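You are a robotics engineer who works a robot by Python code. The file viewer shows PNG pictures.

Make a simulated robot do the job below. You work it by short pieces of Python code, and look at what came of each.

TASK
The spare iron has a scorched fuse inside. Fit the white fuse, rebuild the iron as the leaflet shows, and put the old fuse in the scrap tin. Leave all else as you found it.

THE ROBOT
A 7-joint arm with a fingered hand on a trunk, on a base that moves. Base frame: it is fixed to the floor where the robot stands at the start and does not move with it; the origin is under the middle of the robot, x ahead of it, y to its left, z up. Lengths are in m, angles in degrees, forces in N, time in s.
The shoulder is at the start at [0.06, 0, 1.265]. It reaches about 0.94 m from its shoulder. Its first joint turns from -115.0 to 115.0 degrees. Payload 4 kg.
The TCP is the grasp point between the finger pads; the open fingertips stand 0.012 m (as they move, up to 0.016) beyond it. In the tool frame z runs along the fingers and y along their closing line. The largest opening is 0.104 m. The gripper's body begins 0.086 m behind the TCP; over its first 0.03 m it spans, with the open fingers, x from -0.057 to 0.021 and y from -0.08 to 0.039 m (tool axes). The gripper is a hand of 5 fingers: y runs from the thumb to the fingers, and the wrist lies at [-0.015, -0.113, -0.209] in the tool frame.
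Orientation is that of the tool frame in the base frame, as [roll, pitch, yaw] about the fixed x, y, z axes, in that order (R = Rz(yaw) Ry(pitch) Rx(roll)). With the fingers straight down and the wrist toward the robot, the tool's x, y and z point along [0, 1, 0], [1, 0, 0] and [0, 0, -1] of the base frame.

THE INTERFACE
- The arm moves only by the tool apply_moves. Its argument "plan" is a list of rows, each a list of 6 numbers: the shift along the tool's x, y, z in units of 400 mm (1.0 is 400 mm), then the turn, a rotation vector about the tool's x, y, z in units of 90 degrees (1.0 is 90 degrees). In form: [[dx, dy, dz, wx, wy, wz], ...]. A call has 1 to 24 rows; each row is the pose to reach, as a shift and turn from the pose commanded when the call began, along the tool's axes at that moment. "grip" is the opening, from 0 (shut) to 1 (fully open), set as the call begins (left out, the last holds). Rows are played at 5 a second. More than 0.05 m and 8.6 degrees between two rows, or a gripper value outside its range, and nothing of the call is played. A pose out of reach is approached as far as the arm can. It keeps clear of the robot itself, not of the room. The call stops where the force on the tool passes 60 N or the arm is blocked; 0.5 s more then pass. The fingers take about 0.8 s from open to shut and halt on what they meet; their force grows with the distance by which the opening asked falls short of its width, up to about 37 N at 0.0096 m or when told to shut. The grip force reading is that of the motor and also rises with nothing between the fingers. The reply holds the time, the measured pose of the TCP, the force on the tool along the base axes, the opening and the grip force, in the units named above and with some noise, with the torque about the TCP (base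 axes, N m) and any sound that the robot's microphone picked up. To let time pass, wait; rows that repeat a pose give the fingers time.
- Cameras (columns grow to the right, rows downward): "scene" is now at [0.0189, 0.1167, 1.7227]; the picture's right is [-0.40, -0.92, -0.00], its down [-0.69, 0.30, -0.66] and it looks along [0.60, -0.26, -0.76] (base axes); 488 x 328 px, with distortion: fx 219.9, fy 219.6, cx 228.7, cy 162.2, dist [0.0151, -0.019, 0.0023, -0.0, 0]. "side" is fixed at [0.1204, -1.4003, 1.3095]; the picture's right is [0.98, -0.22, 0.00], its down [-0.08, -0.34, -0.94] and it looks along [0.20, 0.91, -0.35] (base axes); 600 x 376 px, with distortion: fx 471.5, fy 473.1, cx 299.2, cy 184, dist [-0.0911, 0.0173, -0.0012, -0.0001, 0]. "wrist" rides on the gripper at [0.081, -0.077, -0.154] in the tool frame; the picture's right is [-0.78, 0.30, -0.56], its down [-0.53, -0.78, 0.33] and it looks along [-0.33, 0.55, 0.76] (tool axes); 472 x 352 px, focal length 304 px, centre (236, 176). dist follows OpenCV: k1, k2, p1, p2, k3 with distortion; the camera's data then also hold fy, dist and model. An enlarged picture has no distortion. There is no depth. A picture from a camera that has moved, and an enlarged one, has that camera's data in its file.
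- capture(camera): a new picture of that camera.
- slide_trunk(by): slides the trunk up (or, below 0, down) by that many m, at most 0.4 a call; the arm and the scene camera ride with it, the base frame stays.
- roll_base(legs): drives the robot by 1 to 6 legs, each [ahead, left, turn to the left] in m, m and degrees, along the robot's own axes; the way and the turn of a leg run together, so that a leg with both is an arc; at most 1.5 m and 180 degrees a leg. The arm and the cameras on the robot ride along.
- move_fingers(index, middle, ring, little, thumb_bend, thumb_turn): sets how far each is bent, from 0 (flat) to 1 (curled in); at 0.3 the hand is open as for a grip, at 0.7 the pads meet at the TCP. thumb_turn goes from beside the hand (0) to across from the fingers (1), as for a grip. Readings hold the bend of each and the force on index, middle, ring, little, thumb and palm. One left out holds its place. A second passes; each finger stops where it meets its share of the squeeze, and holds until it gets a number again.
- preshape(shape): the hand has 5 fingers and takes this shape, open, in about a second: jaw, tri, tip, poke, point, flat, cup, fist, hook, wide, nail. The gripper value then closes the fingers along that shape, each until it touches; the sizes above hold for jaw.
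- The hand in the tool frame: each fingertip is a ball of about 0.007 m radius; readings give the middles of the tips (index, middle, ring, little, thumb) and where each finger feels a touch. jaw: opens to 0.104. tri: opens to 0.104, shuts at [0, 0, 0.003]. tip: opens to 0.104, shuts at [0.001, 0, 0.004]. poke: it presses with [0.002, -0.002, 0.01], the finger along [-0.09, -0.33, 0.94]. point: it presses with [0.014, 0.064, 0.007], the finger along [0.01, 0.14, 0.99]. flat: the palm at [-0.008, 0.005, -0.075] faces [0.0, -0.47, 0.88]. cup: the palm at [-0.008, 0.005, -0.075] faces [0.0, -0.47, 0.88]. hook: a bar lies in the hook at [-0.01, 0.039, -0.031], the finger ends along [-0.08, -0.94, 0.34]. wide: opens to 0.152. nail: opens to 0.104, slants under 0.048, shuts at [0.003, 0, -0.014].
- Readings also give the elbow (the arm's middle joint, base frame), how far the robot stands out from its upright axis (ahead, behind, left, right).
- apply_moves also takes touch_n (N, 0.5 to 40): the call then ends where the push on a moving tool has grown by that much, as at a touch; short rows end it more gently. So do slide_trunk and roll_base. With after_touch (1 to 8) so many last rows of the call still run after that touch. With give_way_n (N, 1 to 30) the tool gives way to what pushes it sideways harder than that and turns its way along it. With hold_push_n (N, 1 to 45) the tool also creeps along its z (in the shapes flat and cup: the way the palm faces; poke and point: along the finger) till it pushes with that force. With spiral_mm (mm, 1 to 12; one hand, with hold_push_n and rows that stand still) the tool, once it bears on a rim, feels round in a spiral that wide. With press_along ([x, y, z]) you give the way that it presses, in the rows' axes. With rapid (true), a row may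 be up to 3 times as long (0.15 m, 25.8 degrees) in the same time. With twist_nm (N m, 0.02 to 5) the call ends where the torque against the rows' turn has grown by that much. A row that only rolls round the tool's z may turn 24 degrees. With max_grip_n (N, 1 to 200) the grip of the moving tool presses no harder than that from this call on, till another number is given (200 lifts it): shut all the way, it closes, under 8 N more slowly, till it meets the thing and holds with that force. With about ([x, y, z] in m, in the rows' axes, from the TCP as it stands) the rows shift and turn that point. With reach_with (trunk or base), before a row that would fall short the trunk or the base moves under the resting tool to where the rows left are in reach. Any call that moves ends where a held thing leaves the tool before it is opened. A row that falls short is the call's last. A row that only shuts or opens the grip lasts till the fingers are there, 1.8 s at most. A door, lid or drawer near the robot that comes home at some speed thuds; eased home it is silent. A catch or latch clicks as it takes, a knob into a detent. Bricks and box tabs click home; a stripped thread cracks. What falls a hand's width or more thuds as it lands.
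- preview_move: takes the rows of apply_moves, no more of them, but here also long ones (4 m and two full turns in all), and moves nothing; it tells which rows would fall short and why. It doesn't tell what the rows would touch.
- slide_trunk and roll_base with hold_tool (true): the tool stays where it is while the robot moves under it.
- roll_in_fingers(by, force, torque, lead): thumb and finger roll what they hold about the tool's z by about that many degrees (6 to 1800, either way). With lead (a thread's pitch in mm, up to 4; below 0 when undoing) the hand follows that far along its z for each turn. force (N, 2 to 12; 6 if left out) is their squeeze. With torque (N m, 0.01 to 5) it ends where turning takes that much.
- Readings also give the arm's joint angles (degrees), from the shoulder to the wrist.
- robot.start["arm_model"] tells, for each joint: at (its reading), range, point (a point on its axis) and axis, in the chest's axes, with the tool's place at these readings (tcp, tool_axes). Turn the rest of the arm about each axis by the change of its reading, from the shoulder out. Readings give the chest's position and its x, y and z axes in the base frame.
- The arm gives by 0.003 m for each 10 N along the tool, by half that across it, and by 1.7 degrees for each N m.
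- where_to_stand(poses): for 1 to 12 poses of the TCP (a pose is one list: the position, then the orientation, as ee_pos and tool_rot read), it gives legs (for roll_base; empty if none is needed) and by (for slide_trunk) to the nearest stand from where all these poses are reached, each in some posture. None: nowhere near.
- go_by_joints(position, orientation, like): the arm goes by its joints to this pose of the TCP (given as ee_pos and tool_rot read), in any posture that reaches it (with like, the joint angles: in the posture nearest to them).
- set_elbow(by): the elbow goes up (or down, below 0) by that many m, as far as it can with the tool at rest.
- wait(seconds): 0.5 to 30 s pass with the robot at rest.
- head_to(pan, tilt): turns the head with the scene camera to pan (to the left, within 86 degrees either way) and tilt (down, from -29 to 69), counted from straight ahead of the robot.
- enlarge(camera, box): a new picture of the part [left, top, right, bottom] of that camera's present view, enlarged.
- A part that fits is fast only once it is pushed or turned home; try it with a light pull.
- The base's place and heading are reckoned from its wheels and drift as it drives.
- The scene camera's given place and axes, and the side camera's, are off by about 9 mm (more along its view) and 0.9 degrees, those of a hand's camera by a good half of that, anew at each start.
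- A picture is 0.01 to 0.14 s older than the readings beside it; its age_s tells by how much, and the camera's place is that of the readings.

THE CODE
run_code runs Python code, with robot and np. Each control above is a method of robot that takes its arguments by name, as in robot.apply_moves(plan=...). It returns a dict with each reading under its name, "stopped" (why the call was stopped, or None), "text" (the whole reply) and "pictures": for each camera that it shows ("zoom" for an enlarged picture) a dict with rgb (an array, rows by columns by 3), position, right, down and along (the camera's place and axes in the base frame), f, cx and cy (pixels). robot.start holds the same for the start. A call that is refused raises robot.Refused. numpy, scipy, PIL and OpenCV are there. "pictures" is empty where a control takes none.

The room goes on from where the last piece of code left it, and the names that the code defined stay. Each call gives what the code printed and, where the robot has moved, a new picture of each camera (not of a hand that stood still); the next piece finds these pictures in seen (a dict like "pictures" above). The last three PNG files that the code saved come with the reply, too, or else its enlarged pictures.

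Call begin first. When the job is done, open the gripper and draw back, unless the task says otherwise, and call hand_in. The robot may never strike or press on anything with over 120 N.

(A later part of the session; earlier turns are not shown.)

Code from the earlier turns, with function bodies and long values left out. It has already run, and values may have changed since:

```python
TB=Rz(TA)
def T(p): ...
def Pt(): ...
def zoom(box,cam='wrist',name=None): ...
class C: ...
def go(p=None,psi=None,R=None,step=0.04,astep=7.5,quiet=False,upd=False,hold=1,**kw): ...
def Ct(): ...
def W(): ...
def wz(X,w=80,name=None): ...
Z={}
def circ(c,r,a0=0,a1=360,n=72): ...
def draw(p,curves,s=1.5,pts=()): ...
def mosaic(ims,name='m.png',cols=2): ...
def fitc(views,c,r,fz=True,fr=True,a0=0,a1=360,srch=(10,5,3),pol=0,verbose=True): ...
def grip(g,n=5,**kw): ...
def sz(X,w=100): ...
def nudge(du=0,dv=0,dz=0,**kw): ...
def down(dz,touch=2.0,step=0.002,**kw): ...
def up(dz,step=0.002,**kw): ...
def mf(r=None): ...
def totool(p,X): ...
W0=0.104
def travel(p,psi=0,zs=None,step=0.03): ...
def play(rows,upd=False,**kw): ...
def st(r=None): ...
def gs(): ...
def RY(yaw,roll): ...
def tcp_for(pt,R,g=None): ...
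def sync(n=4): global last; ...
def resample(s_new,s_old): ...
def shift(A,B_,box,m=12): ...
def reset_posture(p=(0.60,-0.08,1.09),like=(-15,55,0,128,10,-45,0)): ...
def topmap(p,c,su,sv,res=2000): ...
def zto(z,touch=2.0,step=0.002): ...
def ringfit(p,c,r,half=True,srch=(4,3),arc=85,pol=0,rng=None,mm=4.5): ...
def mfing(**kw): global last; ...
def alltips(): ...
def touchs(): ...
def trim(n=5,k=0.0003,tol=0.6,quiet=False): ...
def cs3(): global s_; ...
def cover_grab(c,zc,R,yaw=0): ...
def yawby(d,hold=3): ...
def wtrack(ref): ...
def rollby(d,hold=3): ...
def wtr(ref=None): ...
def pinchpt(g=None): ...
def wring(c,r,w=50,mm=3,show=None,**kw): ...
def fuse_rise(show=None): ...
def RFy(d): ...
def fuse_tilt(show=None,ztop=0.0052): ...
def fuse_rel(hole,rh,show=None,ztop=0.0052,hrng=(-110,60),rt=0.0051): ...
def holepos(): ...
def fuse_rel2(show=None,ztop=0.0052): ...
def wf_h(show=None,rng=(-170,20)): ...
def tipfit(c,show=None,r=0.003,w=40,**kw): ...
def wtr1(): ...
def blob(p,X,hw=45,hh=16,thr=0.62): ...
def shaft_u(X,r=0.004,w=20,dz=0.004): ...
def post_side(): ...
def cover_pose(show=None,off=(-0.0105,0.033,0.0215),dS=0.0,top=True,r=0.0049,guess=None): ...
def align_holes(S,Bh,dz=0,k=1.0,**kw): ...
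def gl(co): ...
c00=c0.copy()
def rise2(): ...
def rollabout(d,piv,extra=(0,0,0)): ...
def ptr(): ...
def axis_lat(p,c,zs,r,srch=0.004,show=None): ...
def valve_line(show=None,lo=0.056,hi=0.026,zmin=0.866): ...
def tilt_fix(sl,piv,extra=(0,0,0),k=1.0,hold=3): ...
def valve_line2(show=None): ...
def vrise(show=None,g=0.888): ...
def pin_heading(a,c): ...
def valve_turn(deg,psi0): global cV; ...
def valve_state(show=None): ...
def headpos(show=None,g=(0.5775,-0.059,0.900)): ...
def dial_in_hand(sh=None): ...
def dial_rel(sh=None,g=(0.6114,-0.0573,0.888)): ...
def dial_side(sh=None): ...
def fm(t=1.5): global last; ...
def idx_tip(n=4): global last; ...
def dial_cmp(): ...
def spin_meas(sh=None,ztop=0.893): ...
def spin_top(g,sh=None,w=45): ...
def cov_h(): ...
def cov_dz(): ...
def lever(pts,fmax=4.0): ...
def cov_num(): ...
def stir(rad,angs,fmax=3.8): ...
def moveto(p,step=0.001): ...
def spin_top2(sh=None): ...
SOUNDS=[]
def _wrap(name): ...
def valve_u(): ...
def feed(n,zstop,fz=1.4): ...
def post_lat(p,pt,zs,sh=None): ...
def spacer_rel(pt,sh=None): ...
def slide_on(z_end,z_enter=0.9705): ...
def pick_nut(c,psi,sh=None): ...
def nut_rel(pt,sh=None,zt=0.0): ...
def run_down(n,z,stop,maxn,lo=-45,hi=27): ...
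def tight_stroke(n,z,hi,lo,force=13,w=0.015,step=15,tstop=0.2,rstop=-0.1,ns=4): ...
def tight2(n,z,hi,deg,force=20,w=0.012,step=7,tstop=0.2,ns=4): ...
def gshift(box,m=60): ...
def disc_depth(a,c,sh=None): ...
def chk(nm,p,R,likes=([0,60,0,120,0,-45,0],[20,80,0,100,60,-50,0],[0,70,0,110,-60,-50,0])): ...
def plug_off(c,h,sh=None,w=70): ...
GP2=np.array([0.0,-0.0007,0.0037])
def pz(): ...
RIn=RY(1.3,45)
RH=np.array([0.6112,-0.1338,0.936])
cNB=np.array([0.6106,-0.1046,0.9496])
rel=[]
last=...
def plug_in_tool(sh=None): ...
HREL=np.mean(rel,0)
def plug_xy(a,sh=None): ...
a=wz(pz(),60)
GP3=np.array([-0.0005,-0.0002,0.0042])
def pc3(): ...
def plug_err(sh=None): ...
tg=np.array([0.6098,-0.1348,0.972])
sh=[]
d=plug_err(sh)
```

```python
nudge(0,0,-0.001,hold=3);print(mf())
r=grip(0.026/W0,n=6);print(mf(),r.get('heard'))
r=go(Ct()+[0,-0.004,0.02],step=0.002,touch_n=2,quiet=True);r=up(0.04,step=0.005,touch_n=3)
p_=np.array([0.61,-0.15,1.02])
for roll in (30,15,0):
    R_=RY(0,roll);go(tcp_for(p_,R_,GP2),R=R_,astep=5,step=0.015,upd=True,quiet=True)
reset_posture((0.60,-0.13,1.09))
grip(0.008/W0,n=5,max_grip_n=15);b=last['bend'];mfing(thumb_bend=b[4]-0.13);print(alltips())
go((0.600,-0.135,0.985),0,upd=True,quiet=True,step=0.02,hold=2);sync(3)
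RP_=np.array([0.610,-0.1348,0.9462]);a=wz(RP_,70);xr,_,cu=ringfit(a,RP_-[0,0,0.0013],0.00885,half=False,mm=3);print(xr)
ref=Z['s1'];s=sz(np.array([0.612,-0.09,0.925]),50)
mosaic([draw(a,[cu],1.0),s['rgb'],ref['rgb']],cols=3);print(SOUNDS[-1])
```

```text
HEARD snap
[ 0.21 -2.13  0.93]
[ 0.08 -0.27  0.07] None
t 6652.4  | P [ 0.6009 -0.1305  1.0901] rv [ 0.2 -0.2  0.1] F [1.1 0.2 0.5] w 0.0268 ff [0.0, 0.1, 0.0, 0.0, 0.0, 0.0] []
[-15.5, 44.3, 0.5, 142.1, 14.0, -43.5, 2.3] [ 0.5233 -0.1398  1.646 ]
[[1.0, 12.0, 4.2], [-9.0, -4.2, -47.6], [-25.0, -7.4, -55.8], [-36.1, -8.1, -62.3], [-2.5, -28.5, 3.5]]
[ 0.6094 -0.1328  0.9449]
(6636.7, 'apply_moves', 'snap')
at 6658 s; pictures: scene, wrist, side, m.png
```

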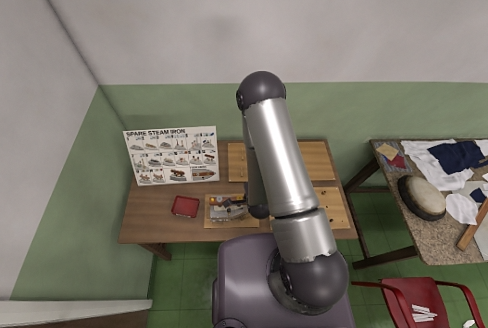

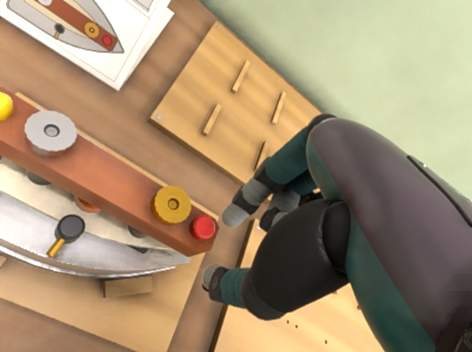

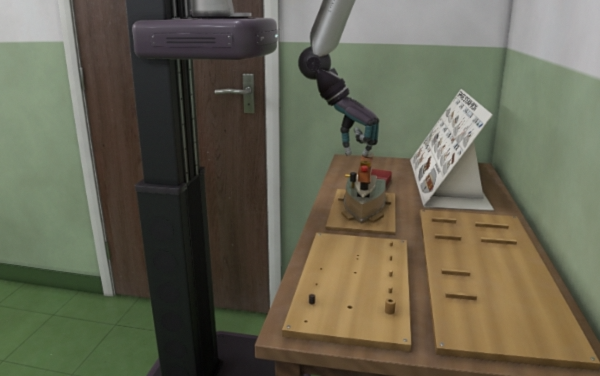

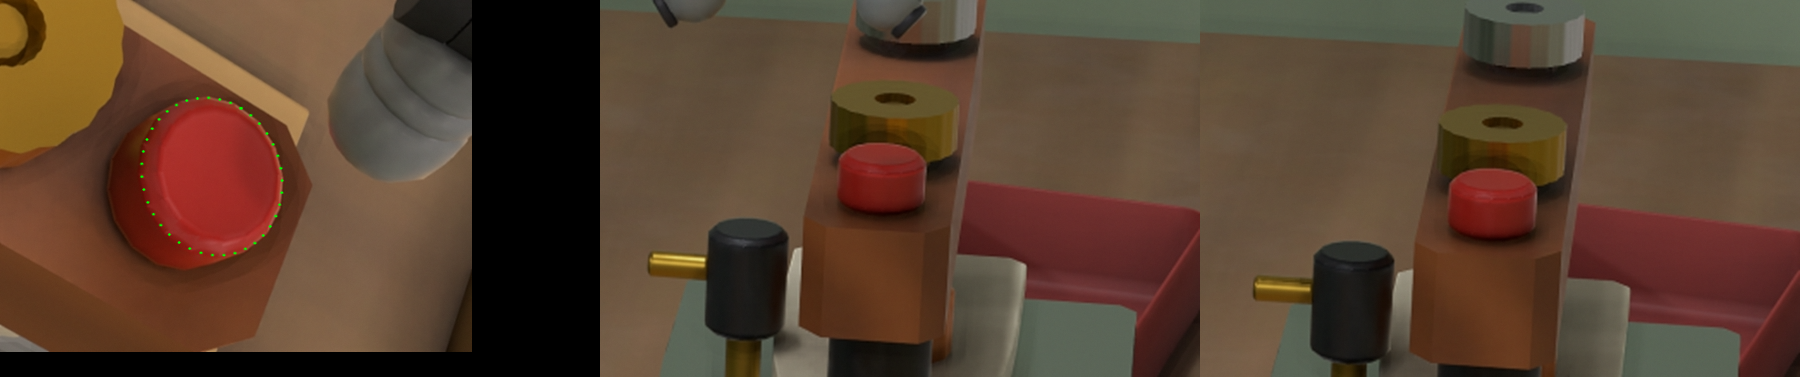

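```python
def finger_press(c,ztop,fmax=4.5):
    tw=idx_tip(4);tg=np.array(c[:2])-[0.0009,0.0018]
    nudge(tg[0]-tw[0],tg[1]-tw[1],0,step=0.008,hold=2)
    r=zto(ztop+0.0125+0.005,step=0.002)
    tw=idx_tip(6);nudge(tg[0]-tw[0],tg[1]-tw[1],-0.002,hold=2)
    for k in range(16):
        f=mf()
        r=nudge(np.clip(f[0]*0.0003,-0.0003,0.0003) if abs(f[0])>0.4 else 0,np.clip(f[1]*0.0003,-0.0003,0.0003) if abs(f[1])>0.4 else 0,-0.0005,hold=3);f=mf()
        if f[2]>0.6 or r.get('heard'): print(Ct().round(4),f,touchs(),r.get('heard') or '')
        if f[2]>fmax or np.linalg.norm(f[:2])>1.3: break
    im=sz(np.r_[c[:2],ztop],40)['rgb'];im2=wz(np.r_[c[:2],ztop],70)['rgb']
    r=nudge(0,0,0.002,hold=2,step=0.001);r=up(0.025,step=0.003)
    return [im,im2]
sh=finger_press(np.array([0.6097,-0.1336]),0.9462)
go((0.600,0.0125,0.99),0,upd=True,quiet=True,step=0.02,hold=2);sync(3)
YP=np.array([0.6106,0.0135,0.950]);a=wz(YP,60);xy_,_,cu=ringfit(a,YP-[0,0,0.004],0.0065,half=False,mm=4);print(xy_);sh.append(draw(a,[cu],1.0))
print(SOUNDS[-2:]);mosaic(sh,cols=3)
```

```text
t 6663.8  | P [ 0.5976 -0.1368  0.9639] rv [ 0.1 -0.1 -0. ] F [-0.5 -0.1 -0.5] w 0.025 ff [0.0, 0.0, 0.0, 0.1, 0.0, 0.0] []
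[ 0.5958 -0.136   0.9602] [-0.27 -0.18  1.35] ['touch: [[0.0032, 0.0138, 0.0128], -, -, -, -]'] 
[ 0.5958 -0.136   0.9597] [0.31 0.14 3.19] ['touch: [[0.0046, 0.0127, 0.0129], -, -, -, -]'] 
[ 0.5958 -0.136   0.9592] [-0.01 -0.03  3.9 ] ['touch: [[0.0041, 0.0129, 0.0134], -, -, -, -]'] 
[ 0.5958 -0.136   0.9587] [ 0.61 -0.42  3.89] ['touch: [[0.0043, 0.013, 0.0122], -, -, -, -]'] 
[ 0.596  -0.1362  0.9582] [0.49 0.   5.89] ['touch: [[0.0044, 0.0118, 0.0127], -, -, -, -]'] 
[0.611  0.0134 0.946 ]
[(5535.7, 'apply_moves', 'snap'), (6636.7, 'apply_moves', 'snap')]
at 6682 s; pictures: scene, wrist, side, m.png
```

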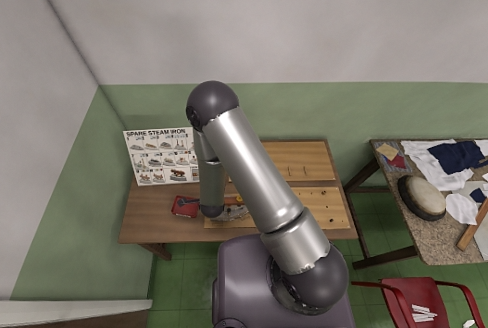

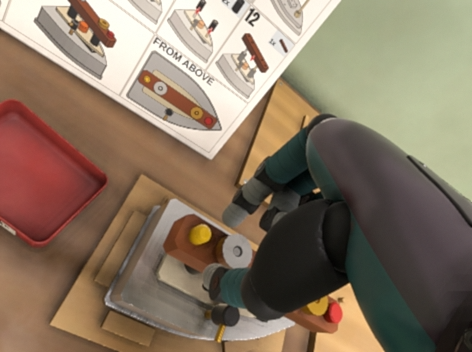

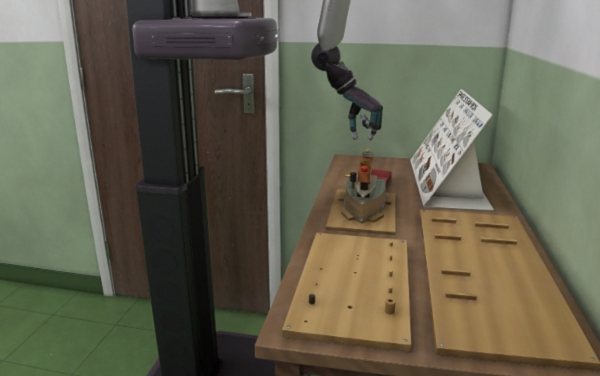

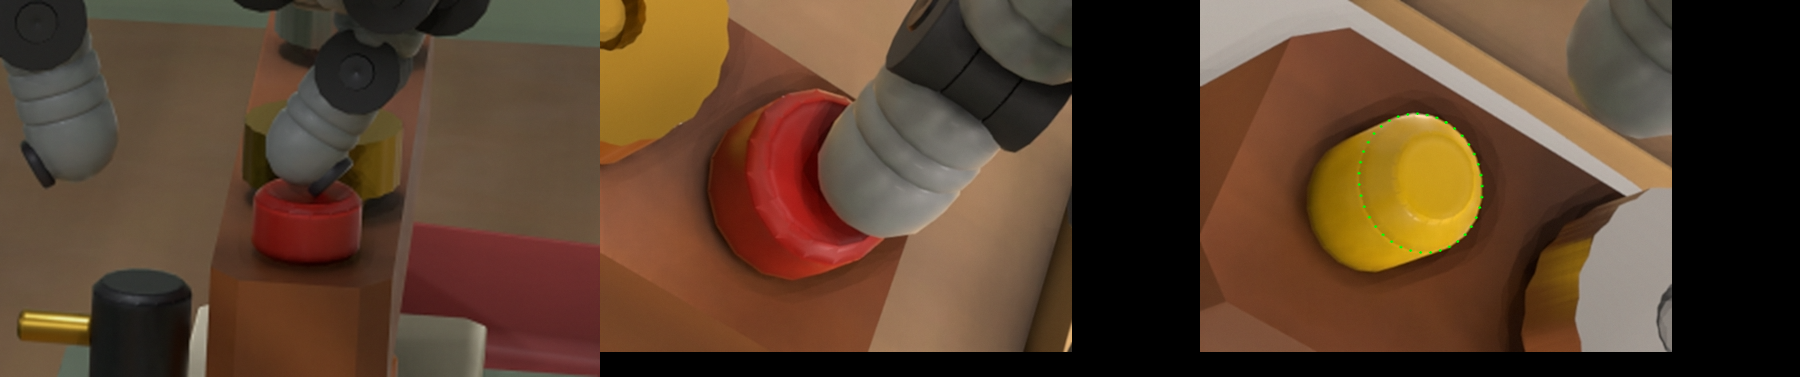

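```python
sh=finger_press(np.array([0.6109,0.0125]),0.950,fmax=3.5)
print(SOUNDS[-2:])
up(0.05,step=0.01)
ref=Z['nuts0'];b=resample(sz(c00,50),ref)
for n,bx in dict(steelhole=(285,70,342,92),brasshole=(262,183,322,207),yellow=(292,32,355,58),valve=(98,308,190,345)).items(): print(n,shift(ref['rgb'],b,bx))
mosaic(sh+[b,ref['rgb']])
```

```text
t 6687.6  | P [0.5982 0.01   0.9681] rv [-0.1  0.1 -0. ] F [ 1.3 -0.3 -0.4] w 0.0249 ff [0.0, 0.0, 0.0, 0.0, 0.0, 0.1] []
[0.5994 0.0091 0.9612] [-0.12 -0.25  0.86] ['touch: [[0.0036, 0.0135, 0.012], -, -, -, -]'] 
[0.5994 0.0091 0.9607] [ 0.44 -0.11  2.01] ['touch: [[0.0032, 0.0128, 0.0127], -, -, -, -]'] 
[0.5996 0.0091 0.9602] [0.14 0.03 2.28] ['touch: [[0.0037, 0.0126, 0.0119], -, -, -, -]'] 
[0.5996 0.0091 0.9597] [ 0.36 -0.59  4.17] ['touch: [[0.0037, 0.0125, 0.0115], -, -, -, -]'] 
[(5535.7, 'apply_moves', 'snap'), (6636.7, 'apply_moves', 'snap')]
steelhole (np.float64(4.74), np.float64(-0.3), 0.99)
brasshole (np.float64(4.0), np.float64(-0.57), 0.98)
yellow (np.float64(-1.58), np.float64(-1.9), 0.9)
valve (np.float64(4.09), np.float64(0.2), 0.96)
at 6706 s; pictures: scene, wrist, side, m.png
```

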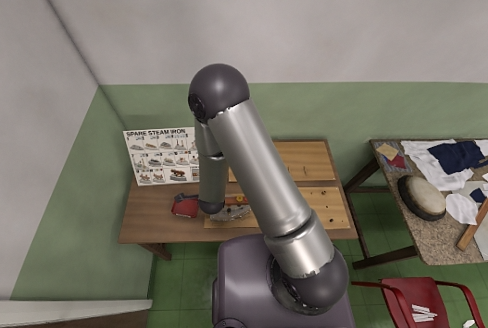

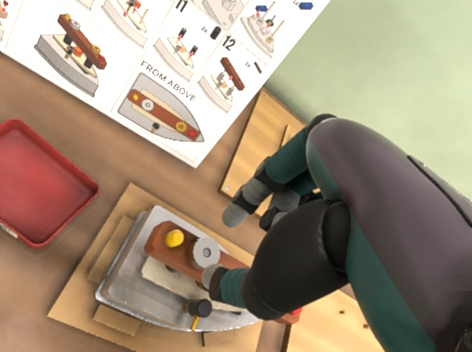

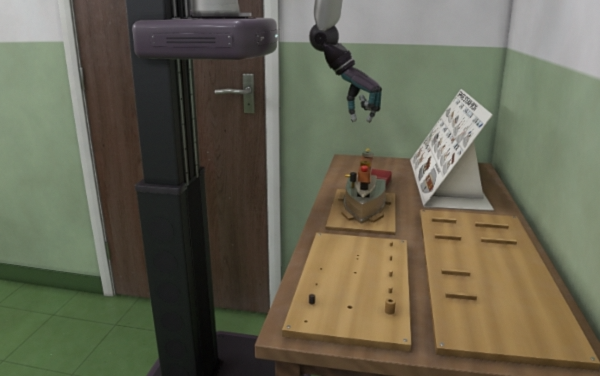

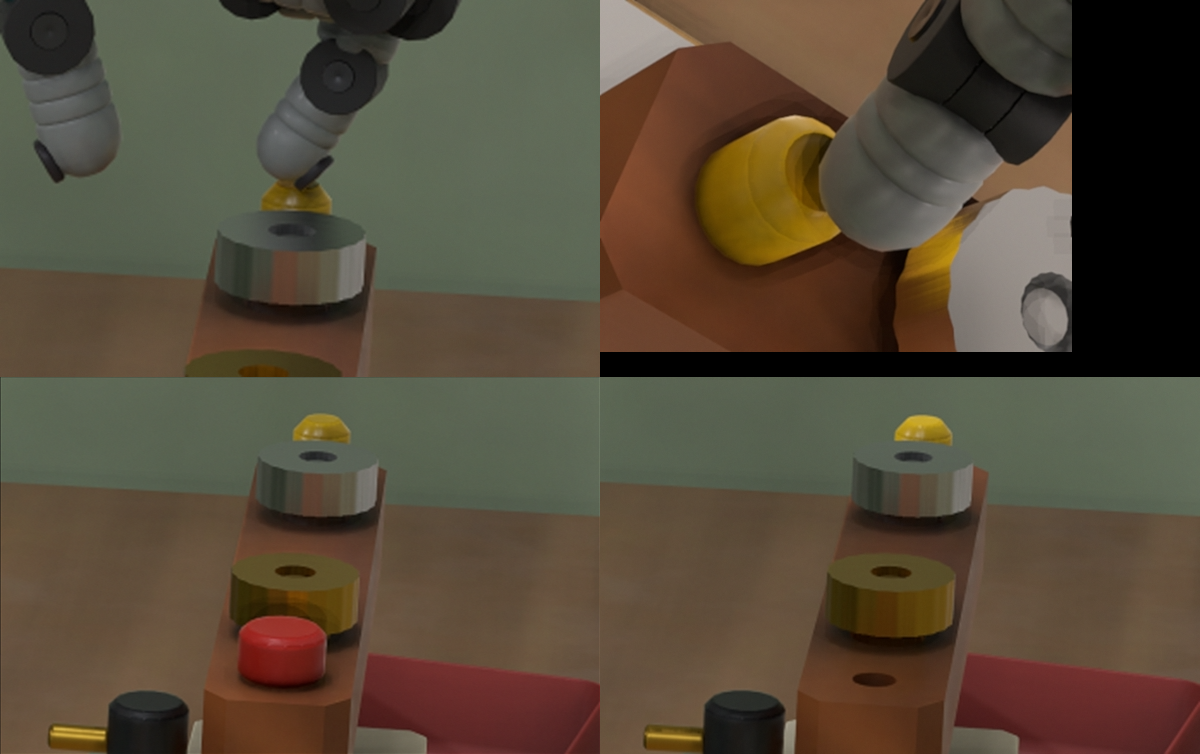

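```python
grip(0.024/W0,n=5,max_grip_n=4);print(alltips())
go((0.635,0.15,1.04),0,upd=True,quiet=True);go((0.635,0.15,0.95),0,upd=True,quiet=True,step=0.02,hold=2)
Wt=W();m=topmap(Wt,(0.635,0.155,0.827),0.16,0.16,res=3000);sh=[m]
reset_posture((0.60,-0.15,1.09))
cO=np.array([0.5434,-0.534,0.829])
travel((cO[0],cO[1],0.88),30,zs=1.0);print(last['joint angles'],T(last['elbow']))
x,d=wring(cO,0.0059,show=sh,mm=4);print(x,d)
sh.append(sz(cO,40)['rgb']);mosaic(sh,cols=3)
```

```text
[[0.6, 18.9, 4.0], [-9.0, -4.2, -47.6], [-25.0, -7.4, -55.8], [-36.1, -8.1, -62.3], [0.5, -19.8, 3.1]]
t 6714.8  | P [ 0.6007 -0.1489  1.0901] rv [-0.1  0.1 -0. ] F [-1.1 -0.4  0. ] w 0.0226 ff [0.1, 0.0, 0.0, 0.0, 0.0, 0.1] []
[-10.6, 44.4, 0.3, 142.7, 9.5, -43.9, 1.4] [ 0.5269 -0.159   1.6481]
[48.8, 88.6, -23.5, 81.6, -88.9, -59.6, 16.4] [ 0.5129 -0.4678  1.406 ]
[ 0.5459 -0.535   0.829 ] [ 0.0028 -0.0019 -0.0475]
at 6722 s; pictures: scene, wrist, side, m.png
```

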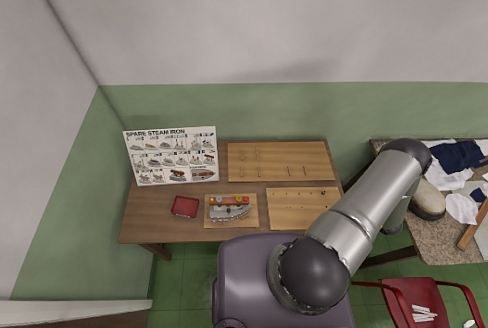

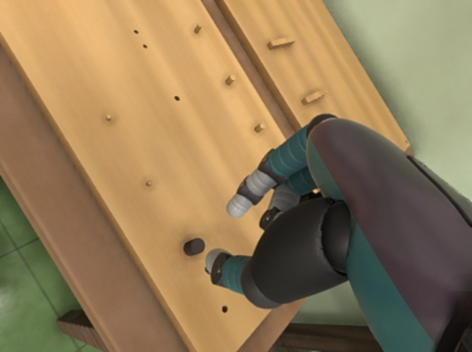

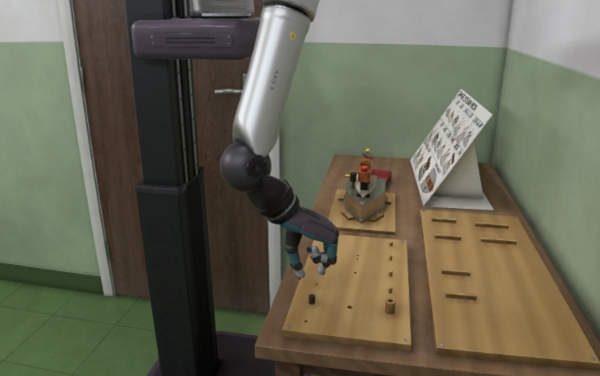

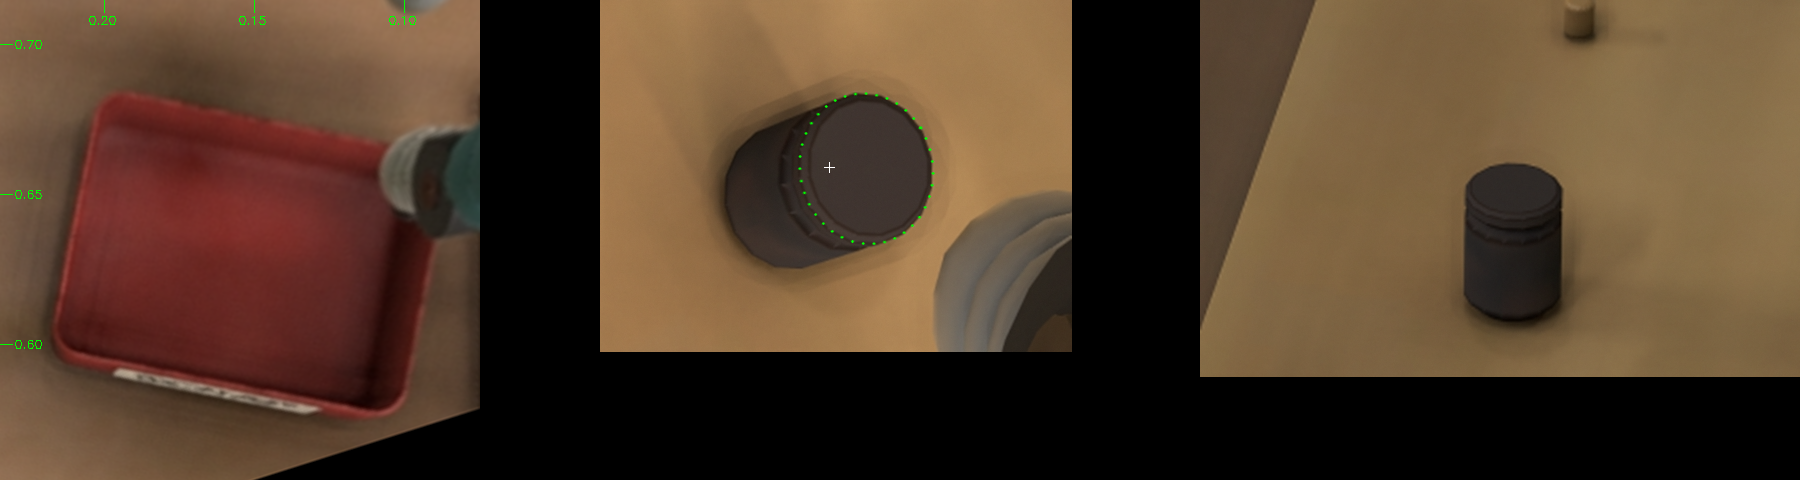

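```python
cO=np.array([0.5446,-0.5345,0.8303])
x,d=wring(cO,0.0059,mm=3);print(x,d);nudge(d[0]*0.9,d[1]*0.9,0)
r=zto(0.846,step=0.003)
x,d=wring(x,0.0059,mm=3);print(x,d);nudge(d[0]*0.8,d[1]*0.8,0)
r=zto(0.8282,step=0.001,touch=1.5)
sh=[];x,d=wring(x,0.0059,mm=2,show=sh);print(x,d);sh.append(sz(cO,40)['rgb'])
if np.linalg.norm(d[:2])>0.0006: nudge(d[0]*0.7,d[1]*0.7,0,hold=2)
grip(0.015/W0,n=4,max_grip_n=4);grip(0.008/W0,n=6);gs();print(touchs());zf=Ct()[2]
r=up(0.004,step=0.001,touch_n=2.5);gs()
if not r['stopped']: r=up(0.025,step=0.002,touch_n=2.5);gs()
sh.append(sz(Pt()-[0,0,0.01],40)['rgb']);sh.append(wz(Pt(),70)['rgb']);mosaic(sh)
```

```text
[ 0.5452 -0.5348  0.8303] [ 0.0021 -0.0017 -0.0462]
t 6725.6  | P [ 0.5451 -0.5357  0.8471] rv [ 0.2  0.1 30.2] F [-0.4 -0.5 -0.7] w 0.0226 ff [0.1, 0.0, 0.0, 0.0, 0.0, 0.0] []
[ 0.5449 -0.5343  0.8303] [-0.0001  0.0012 -0.0132]
t 6730.6  | P [ 0.5448 -0.5351  0.8279] rv [ 0.2  0.1 30.3] F [-0.2  0.2  0.4] w 0.0226 ff [0.1, 0.1, 0.0, 0.0, 0.0, 0.0] []
[ 0.5449 -0.534   0.8303] [0.0005 0.0007 0.0054]
w 0.0132 ff [2.3, 0.0, 0.0, 0.1, 2.4, 0.0] F [-0.12 -0.27  0.12] [[1.0, 11.3, 3.1], [-7.6, -2.6, -54.6], [0.1, -12.5, 2.0]]
['touch: [[0.0012, 0.0056, 0.003], -, -, -, [-0.0008, -0.0057, 0.0021]]']
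w 0.0132 ff [2.2, 0.0, 0.0, 0.0, 2.4, 0.0] F [ 0.16  0.09 -0.06] [[1.0, 11.3, 3.1], [-7.6, -2.6, -54.6], [0.1, -12.5, 2.0]]
w 0.0132 ff [2.4, 0.0, 0.0, 0.0, 2.3, 0.0] F [ 0.01 -0.27 -0.2 ] [[1.0, 11.3, 3.1], [-7.6, -2.6, -54.6], [0.1, -12.5, 2.0]]
at 6740 s; pictures: scene, wrist, side, m.png
```

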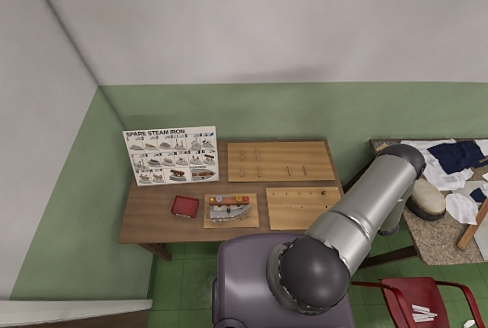

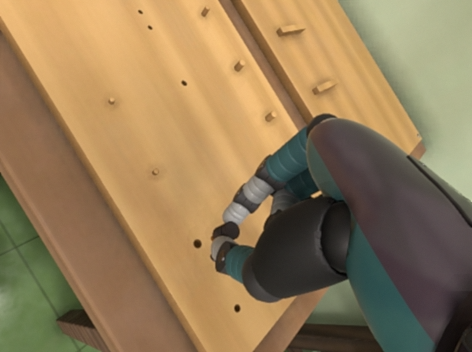

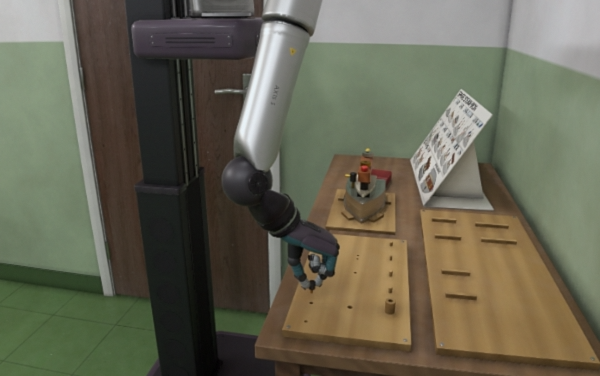

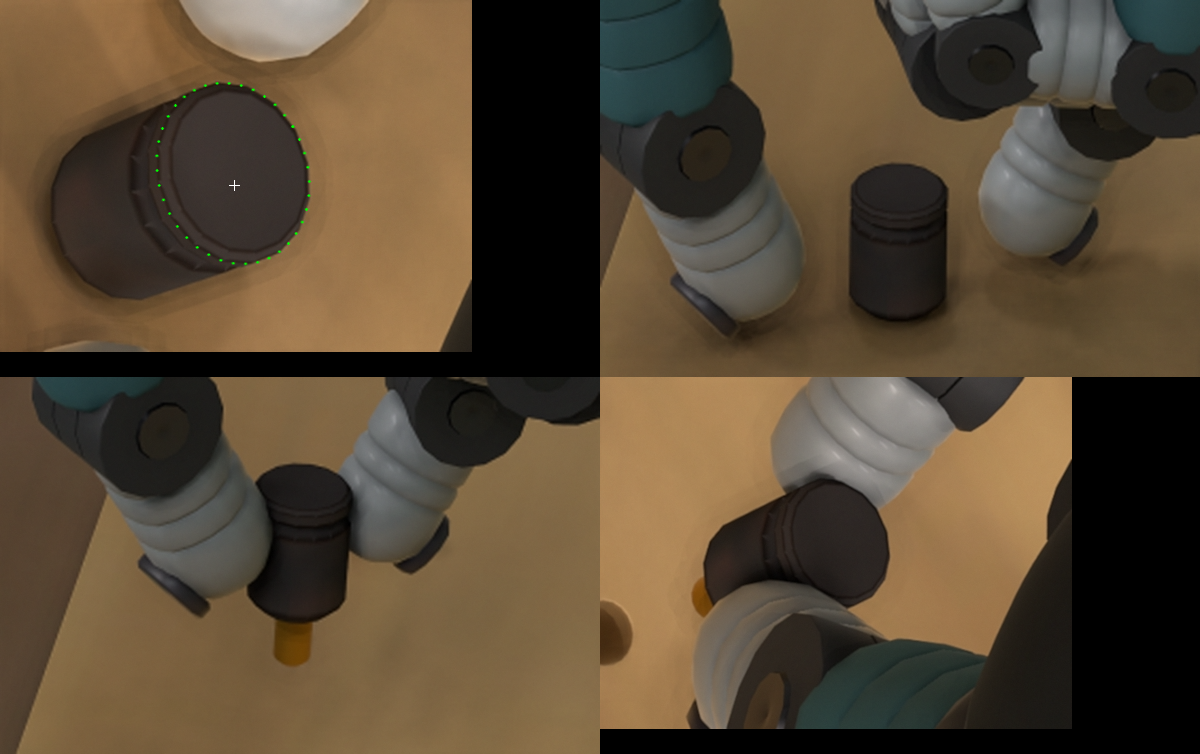

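```python
go(Ct()+[0.03,0.02,0.16],step=0.012,quiet=True,upd=True)
go((0.60,-0.25,1.03),15,step=0.018,astep=3,upd=True,quiet=True)
go((0.62,-0.05,1.03),5,step=0.018,astep=3,upd=True,quiet=True);gs()
go((0.631,0.151,1.02),0,step=0.018,astep=3,upd=True,quiet=True)
go((0.631,0.151,0.90),0,step=0.012,upd=True,quiet=True);gs();print(last['joint angles'],T(last['elbow']))
Wt=W();sh=[Wt['rgb']]
if last['finger forces'][4]>1:
    r=zto(0.845,step=0.004,touch=2)
    if not r['stopped']: r=down(0.022,touch=1.3,step=0.001)
    print(fm(0.5),Pt(),touchs())
sh.append(wz(Pt(),120)['rgb']);mosaic(sh)
```

```text
w 0.0104 ff [2.7, 0.0, 0.0, 0.0, 2.7, 0.1] F None [[0.7, 11.0, 3.9], [-7.6, -2.6, -54.6], [1.2, -11.4, 3.0]]
w 0.0104 ff [2.6, 0.0, 0.0, 0.0, 2.6, 0.0] F None [[0.7, 11.0, 3.9], [-7.6, -2.6, -54.6], [1.2, -11.4, 3.0]]
[-47.7, 81.4, 10.0, 89.0, 65.3, -40.4, -22.0] [0.519  0.0502 1.4474]
t 6758.9  | P [0.6309 0.151  0.8448] rv [-0.4 -0.1  0.1] F [-0.7  0.4 -0.1] w 0.0111 ff [2.8, 0.0, 0.0, 0.0, 2.9, 0.0] []
t 6763.7 stopped in row 21: the force on th | P [0.6299 0.1499 0.8255] rv [-0.4 -0.1  0.1] F [0.4 0.7 1.8] w 0.0114 ff [3.6, 0.0, 0.0, 0.1, 3.5, 0.0] []
[-0.07 -0.28  0.78] [0.6298 0.15   0.8255] ['touch: [[0.0005, 0.0055, 0.0032], -, -, -, [0.0004, -0.0051, 0.0025]]']
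at 6764 s; pictures: scene, wrist, side, m.png
```

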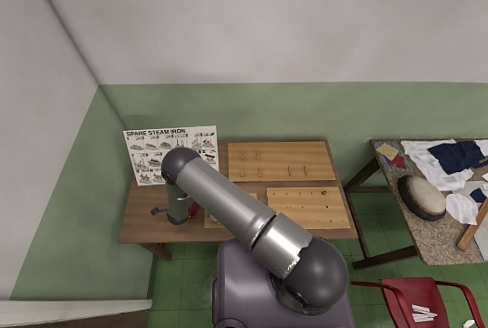

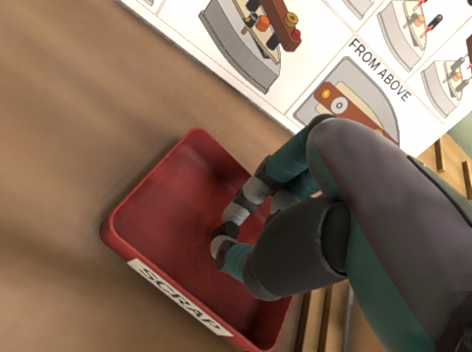

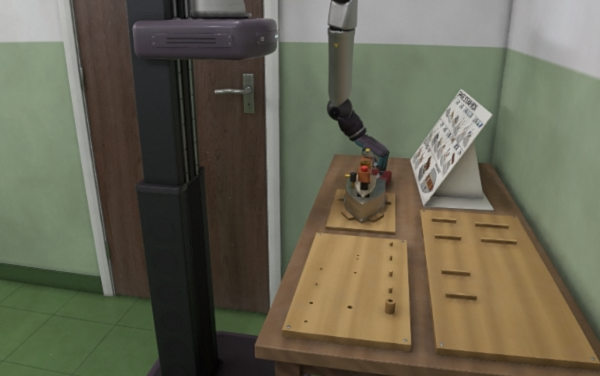

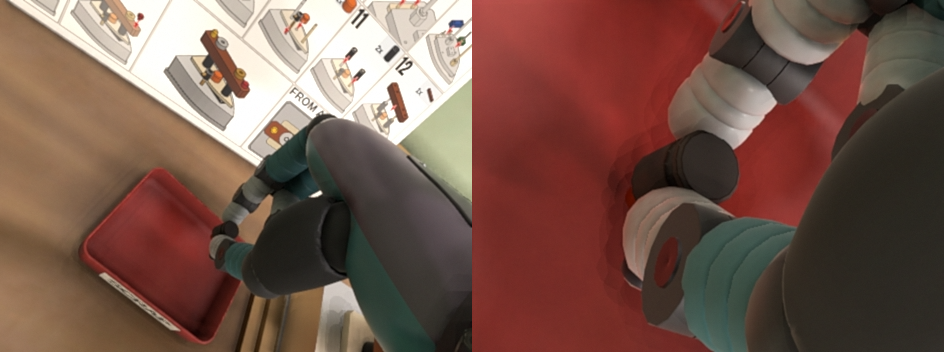

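```python
r=play([[0]*6]*3,max_grip_n=1); st(r)
r=grip(0.024/W0,n=6); st(r)
r=up(0.03,step=0.003,touch_n=2); st(r)
r=up(0.05,step=0.005,touch_n=3); st(r)
```

```text
t 6765.3  | P [0.6299 0.1501 0.8258] rv [-0.4 -0.1  0.1] F [-0.1 -0.9  1.3] w 0.0093 ff [0.9, 0.1, 0.0, 0.1, 1.0, 0.1] []
t 6767.5  | P [0.6298 0.15   0.8254] rv [-0.4 -0.1  0.1] F [-0.1  0.7  0.2] w 0.0222 ff [0.0, 0.0, 0.0, 0.0, 0.0, 0.0] []
t 6770.3  | P [0.6312 0.1491 0.8566] rv [-0.4 -0.1  0.1] F [ 0.2  1.4 -0.2] w 0.0222 ff [0.0, 0.0, 0.0, 0.0, 0.0, 0.0] []
t 6773.2  | P [0.6299 0.152  0.9066] rv [-0.4 -0.1  0.1] F [-0.  -0.7  0.9] w 0.0222 ff [0.0, 0.1, 0.1, 0.1, 0.1, 0.0] []
at 6773 s; pictures: scene, wrist, side
```

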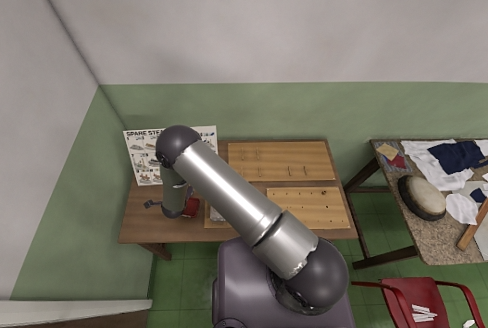

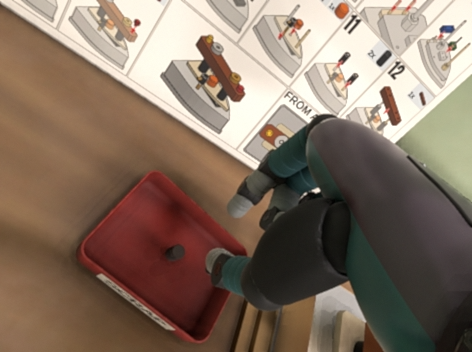

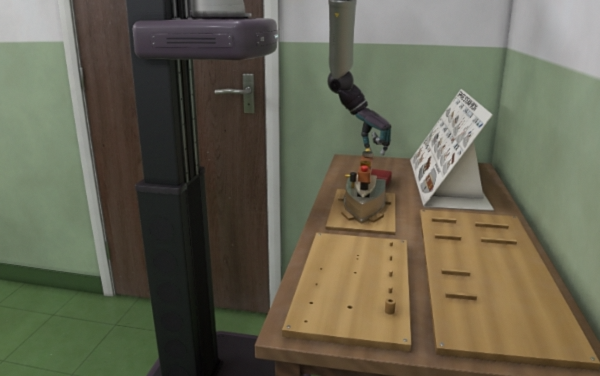

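```python
z=robot.enlarge(camera='wrist',box=[70,165,260,345])
from PIL import Image
Image.fromarray(z['pictures']['zoom']['rgb']).save('tin.png')
r=up(0.08,step=0.008,touch_n=3); st(r)
r=up(0.09,step=0.01); st(r)
print(SOUNDS[-3:])
```

```text
t 6777.2  | P [0.6309 0.1508 0.986 ] rv [-0.4 -0.1  0.1] F [ 0.4 -0.7  0.7] w 0.0222 ff [0.1, 0.1, 0.1, 0.0, 0.0, 0.0] []
t 6779.7  | P [0.6309 0.1511 1.0758] rv [-0.4 -0.1  0.1] F [ 1.1 -0.1 -0.1] w 0.0222 ff [0.0, 0.1, 0.0, 0.0, 0.0, 0.0] []
[(5535.7, 'apply_moves', 'snap'), (6636.7, 'apply_moves', 'snap')]
at 6780 s; pictures: scene, wrist, side, tin.png
```

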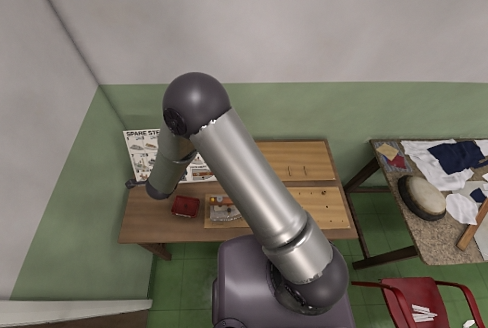

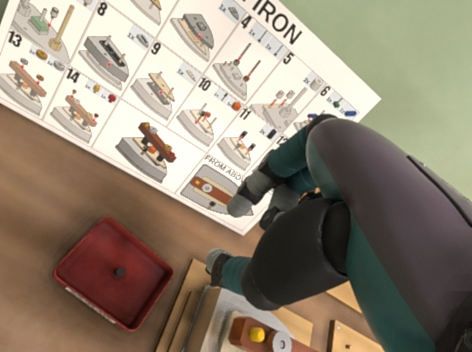

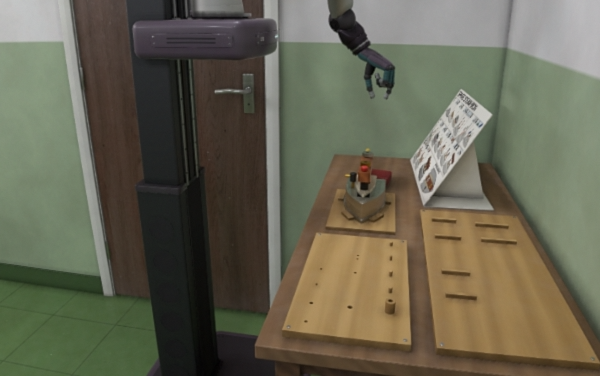

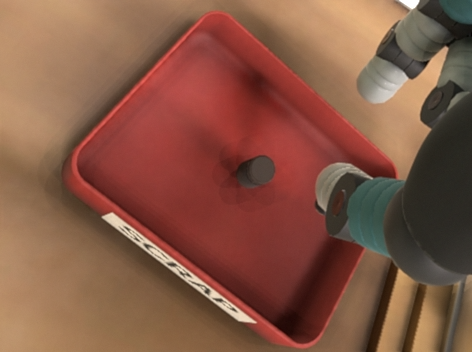

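```python
r=robot.preshape(shape='jaw'); r=grip(1.0,n=5); st(r)
z=robot.enlarge(camera='wrist',box=[100,110,270,240])
Image.fromarray(z['pictures']['zoom']['rgb']).save('leaf.png')
z=robot.enlarge(camera='side',box=[320,135,420,240])
Image.fromarray(z['pictures']['zoom']['rgb']).save('sidez.png')
r=go((0.56,-0.05,1.10),0,quiet=True); st()
```

```text
t 6782.0  | P [0.6309 0.151  1.0757] rv [-0.4 -0.1  0.1] F [ 0.5 -0.3  0.6] w 0.0966 ff [0.0, 0.0, 0.0, 0.0, 0.0, 0.0] []
t 6785.3  | P [ 0.5592 -0.0498  1.0999] rv [ 0.1 -0.2  0.1] F [0.3 0.  1. ] w 0.0966 ff [0.0, 0.1, 0.0, 0.0, 0.1, 0.1] []
at 6786 s; pictures: scene, wrist, side, leaf.png, sidez.png
```

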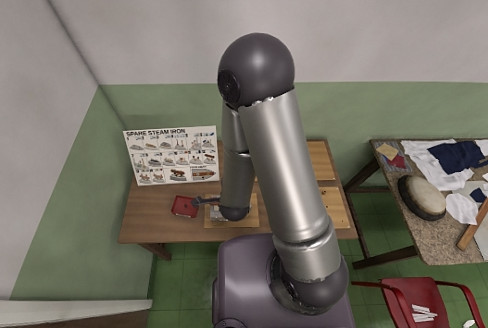

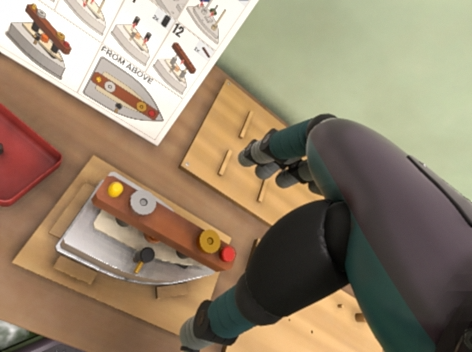

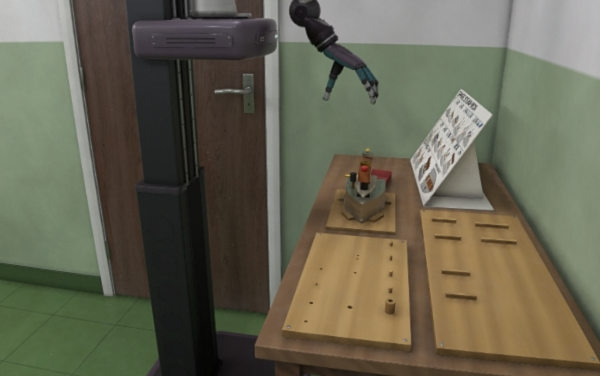

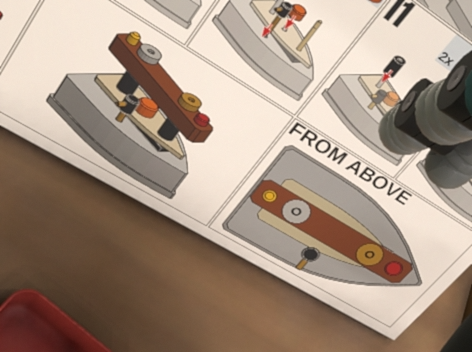

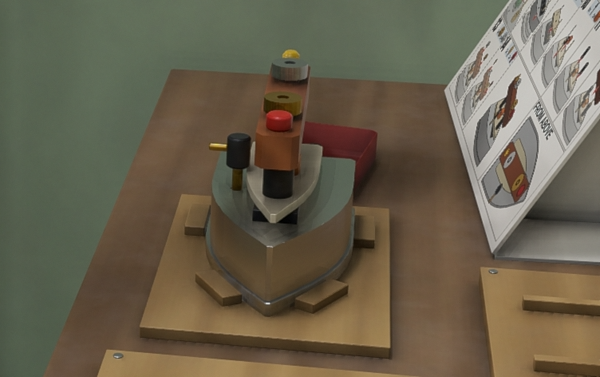

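```python
z=robot.enlarge(camera='wrist',box=[40,160,250,317])
Image.fromarray(z['pictures']['zoom']['rgb']).save('ironz.png')
r=go((0.54,-0.25,1.14),0,quiet=True); st()
r=robot.wait(seconds=3); print(r['text'][:400])
a=robot.start['pictures']['side']['rgb']; b=robot.capture(camera='side')['pictures']['side']['rgb']
im=np.hstack([a[80:376,240:600],b[80:376,240:600]])
Image.fromarray(im).resize((1440,592),Image.LANCZOS).save('cmp.png')
print(SOUNDS[-3:])
```

```text
t 6789.3  | P [ 0.5504 -0.1505  1.1188] rv [ 0.1 -0.1  0.1] F [-0.7 -0.3 -0.6] w 0.0966 ff [0.0, 0.1, 0.0, 0.1, 0.1, 0.1] [('out of reach, approached as far as the arm can', 'row 4 (row 4: joint 4 at its end (1 is at the shoulder); short by 0.035 m and 0.0 degrees)')]
t 6789.3  | P [ 0.5504 -0.1505  1.1188] rv [ 0.1 -0.1  0.1] F [-0.7 -0.3 -0.6] w 0.0966 ff [0.0, 0.1, 0.0, 0.1, 0.1, 0.1] [('out of reach, approached as far as the arm can', 'row 4 (row 4: joint 4 at its end (1 is at the shoulder); short by 0.035 m and 0.0 degrees)')]
t: 6792.5
ee_pos: [0.4479, -0.3539, 1.1193]
tool_rot: [179.8, -0.1, 67.1]
contact_force: [-0.4, 0.2, -0.4]
mean force: [0.11, 0.0, 0.05]
wrist_torque: [0.0, 0.0, 0.01]
grip_width: 0.0966
grasp_force: 0.0
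shape: jaw
bend: [0.31, 0.3, 0.3, 0.31, 0.34, 0.98]
finger forces: [0.0, 0.0, 0.1, 0.0, 0.0, 0.0]
fingertips: [[0.0059, 0.0584, 0.0025], [-0.0111, 0.0588, 0.0036], [-0.0276, 0.0596, -0.0005], [-0.
[(5535.7, 'apply_moves', 'snap'), (6636.7, 'apply_moves', 'snap')]
at 6793 s; pictures: scene, wrist, side, ironz.png, cmp.png
```

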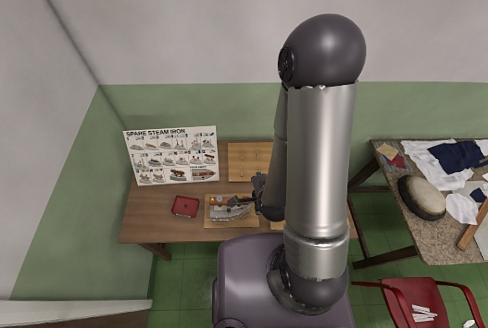

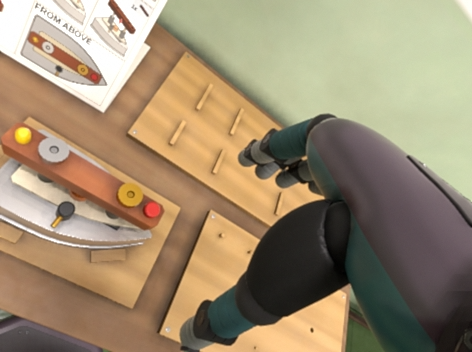

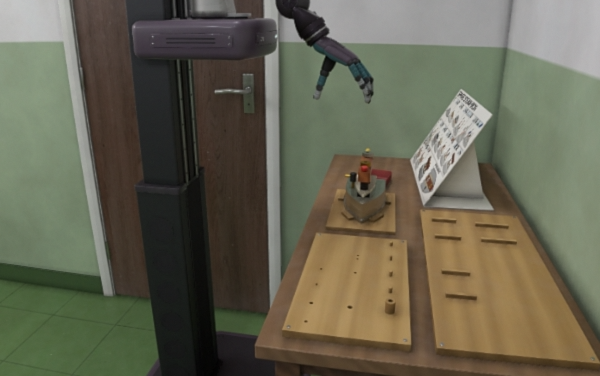

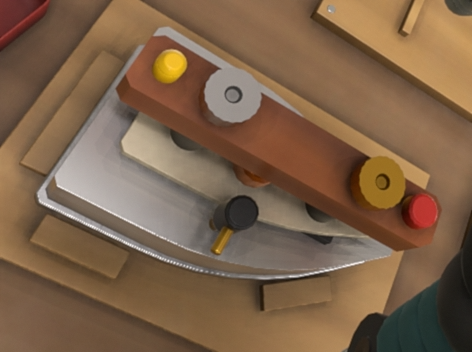

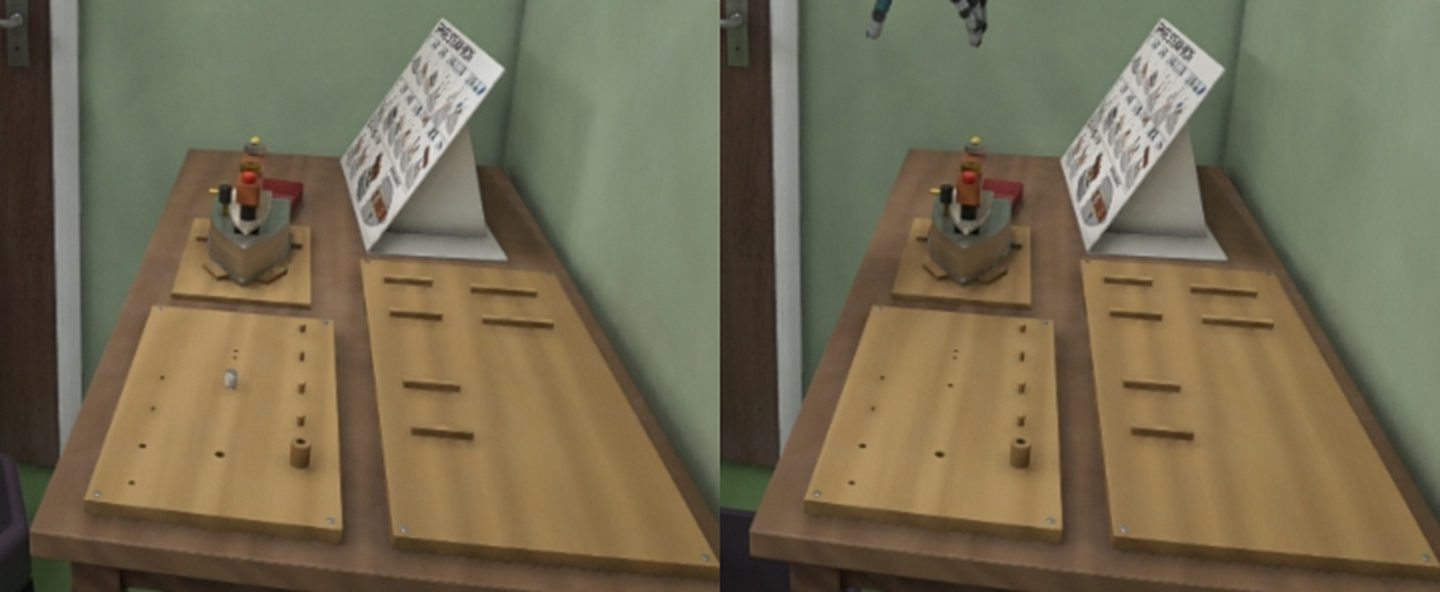

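Request:
hand_in()

```text
Handed in.
```

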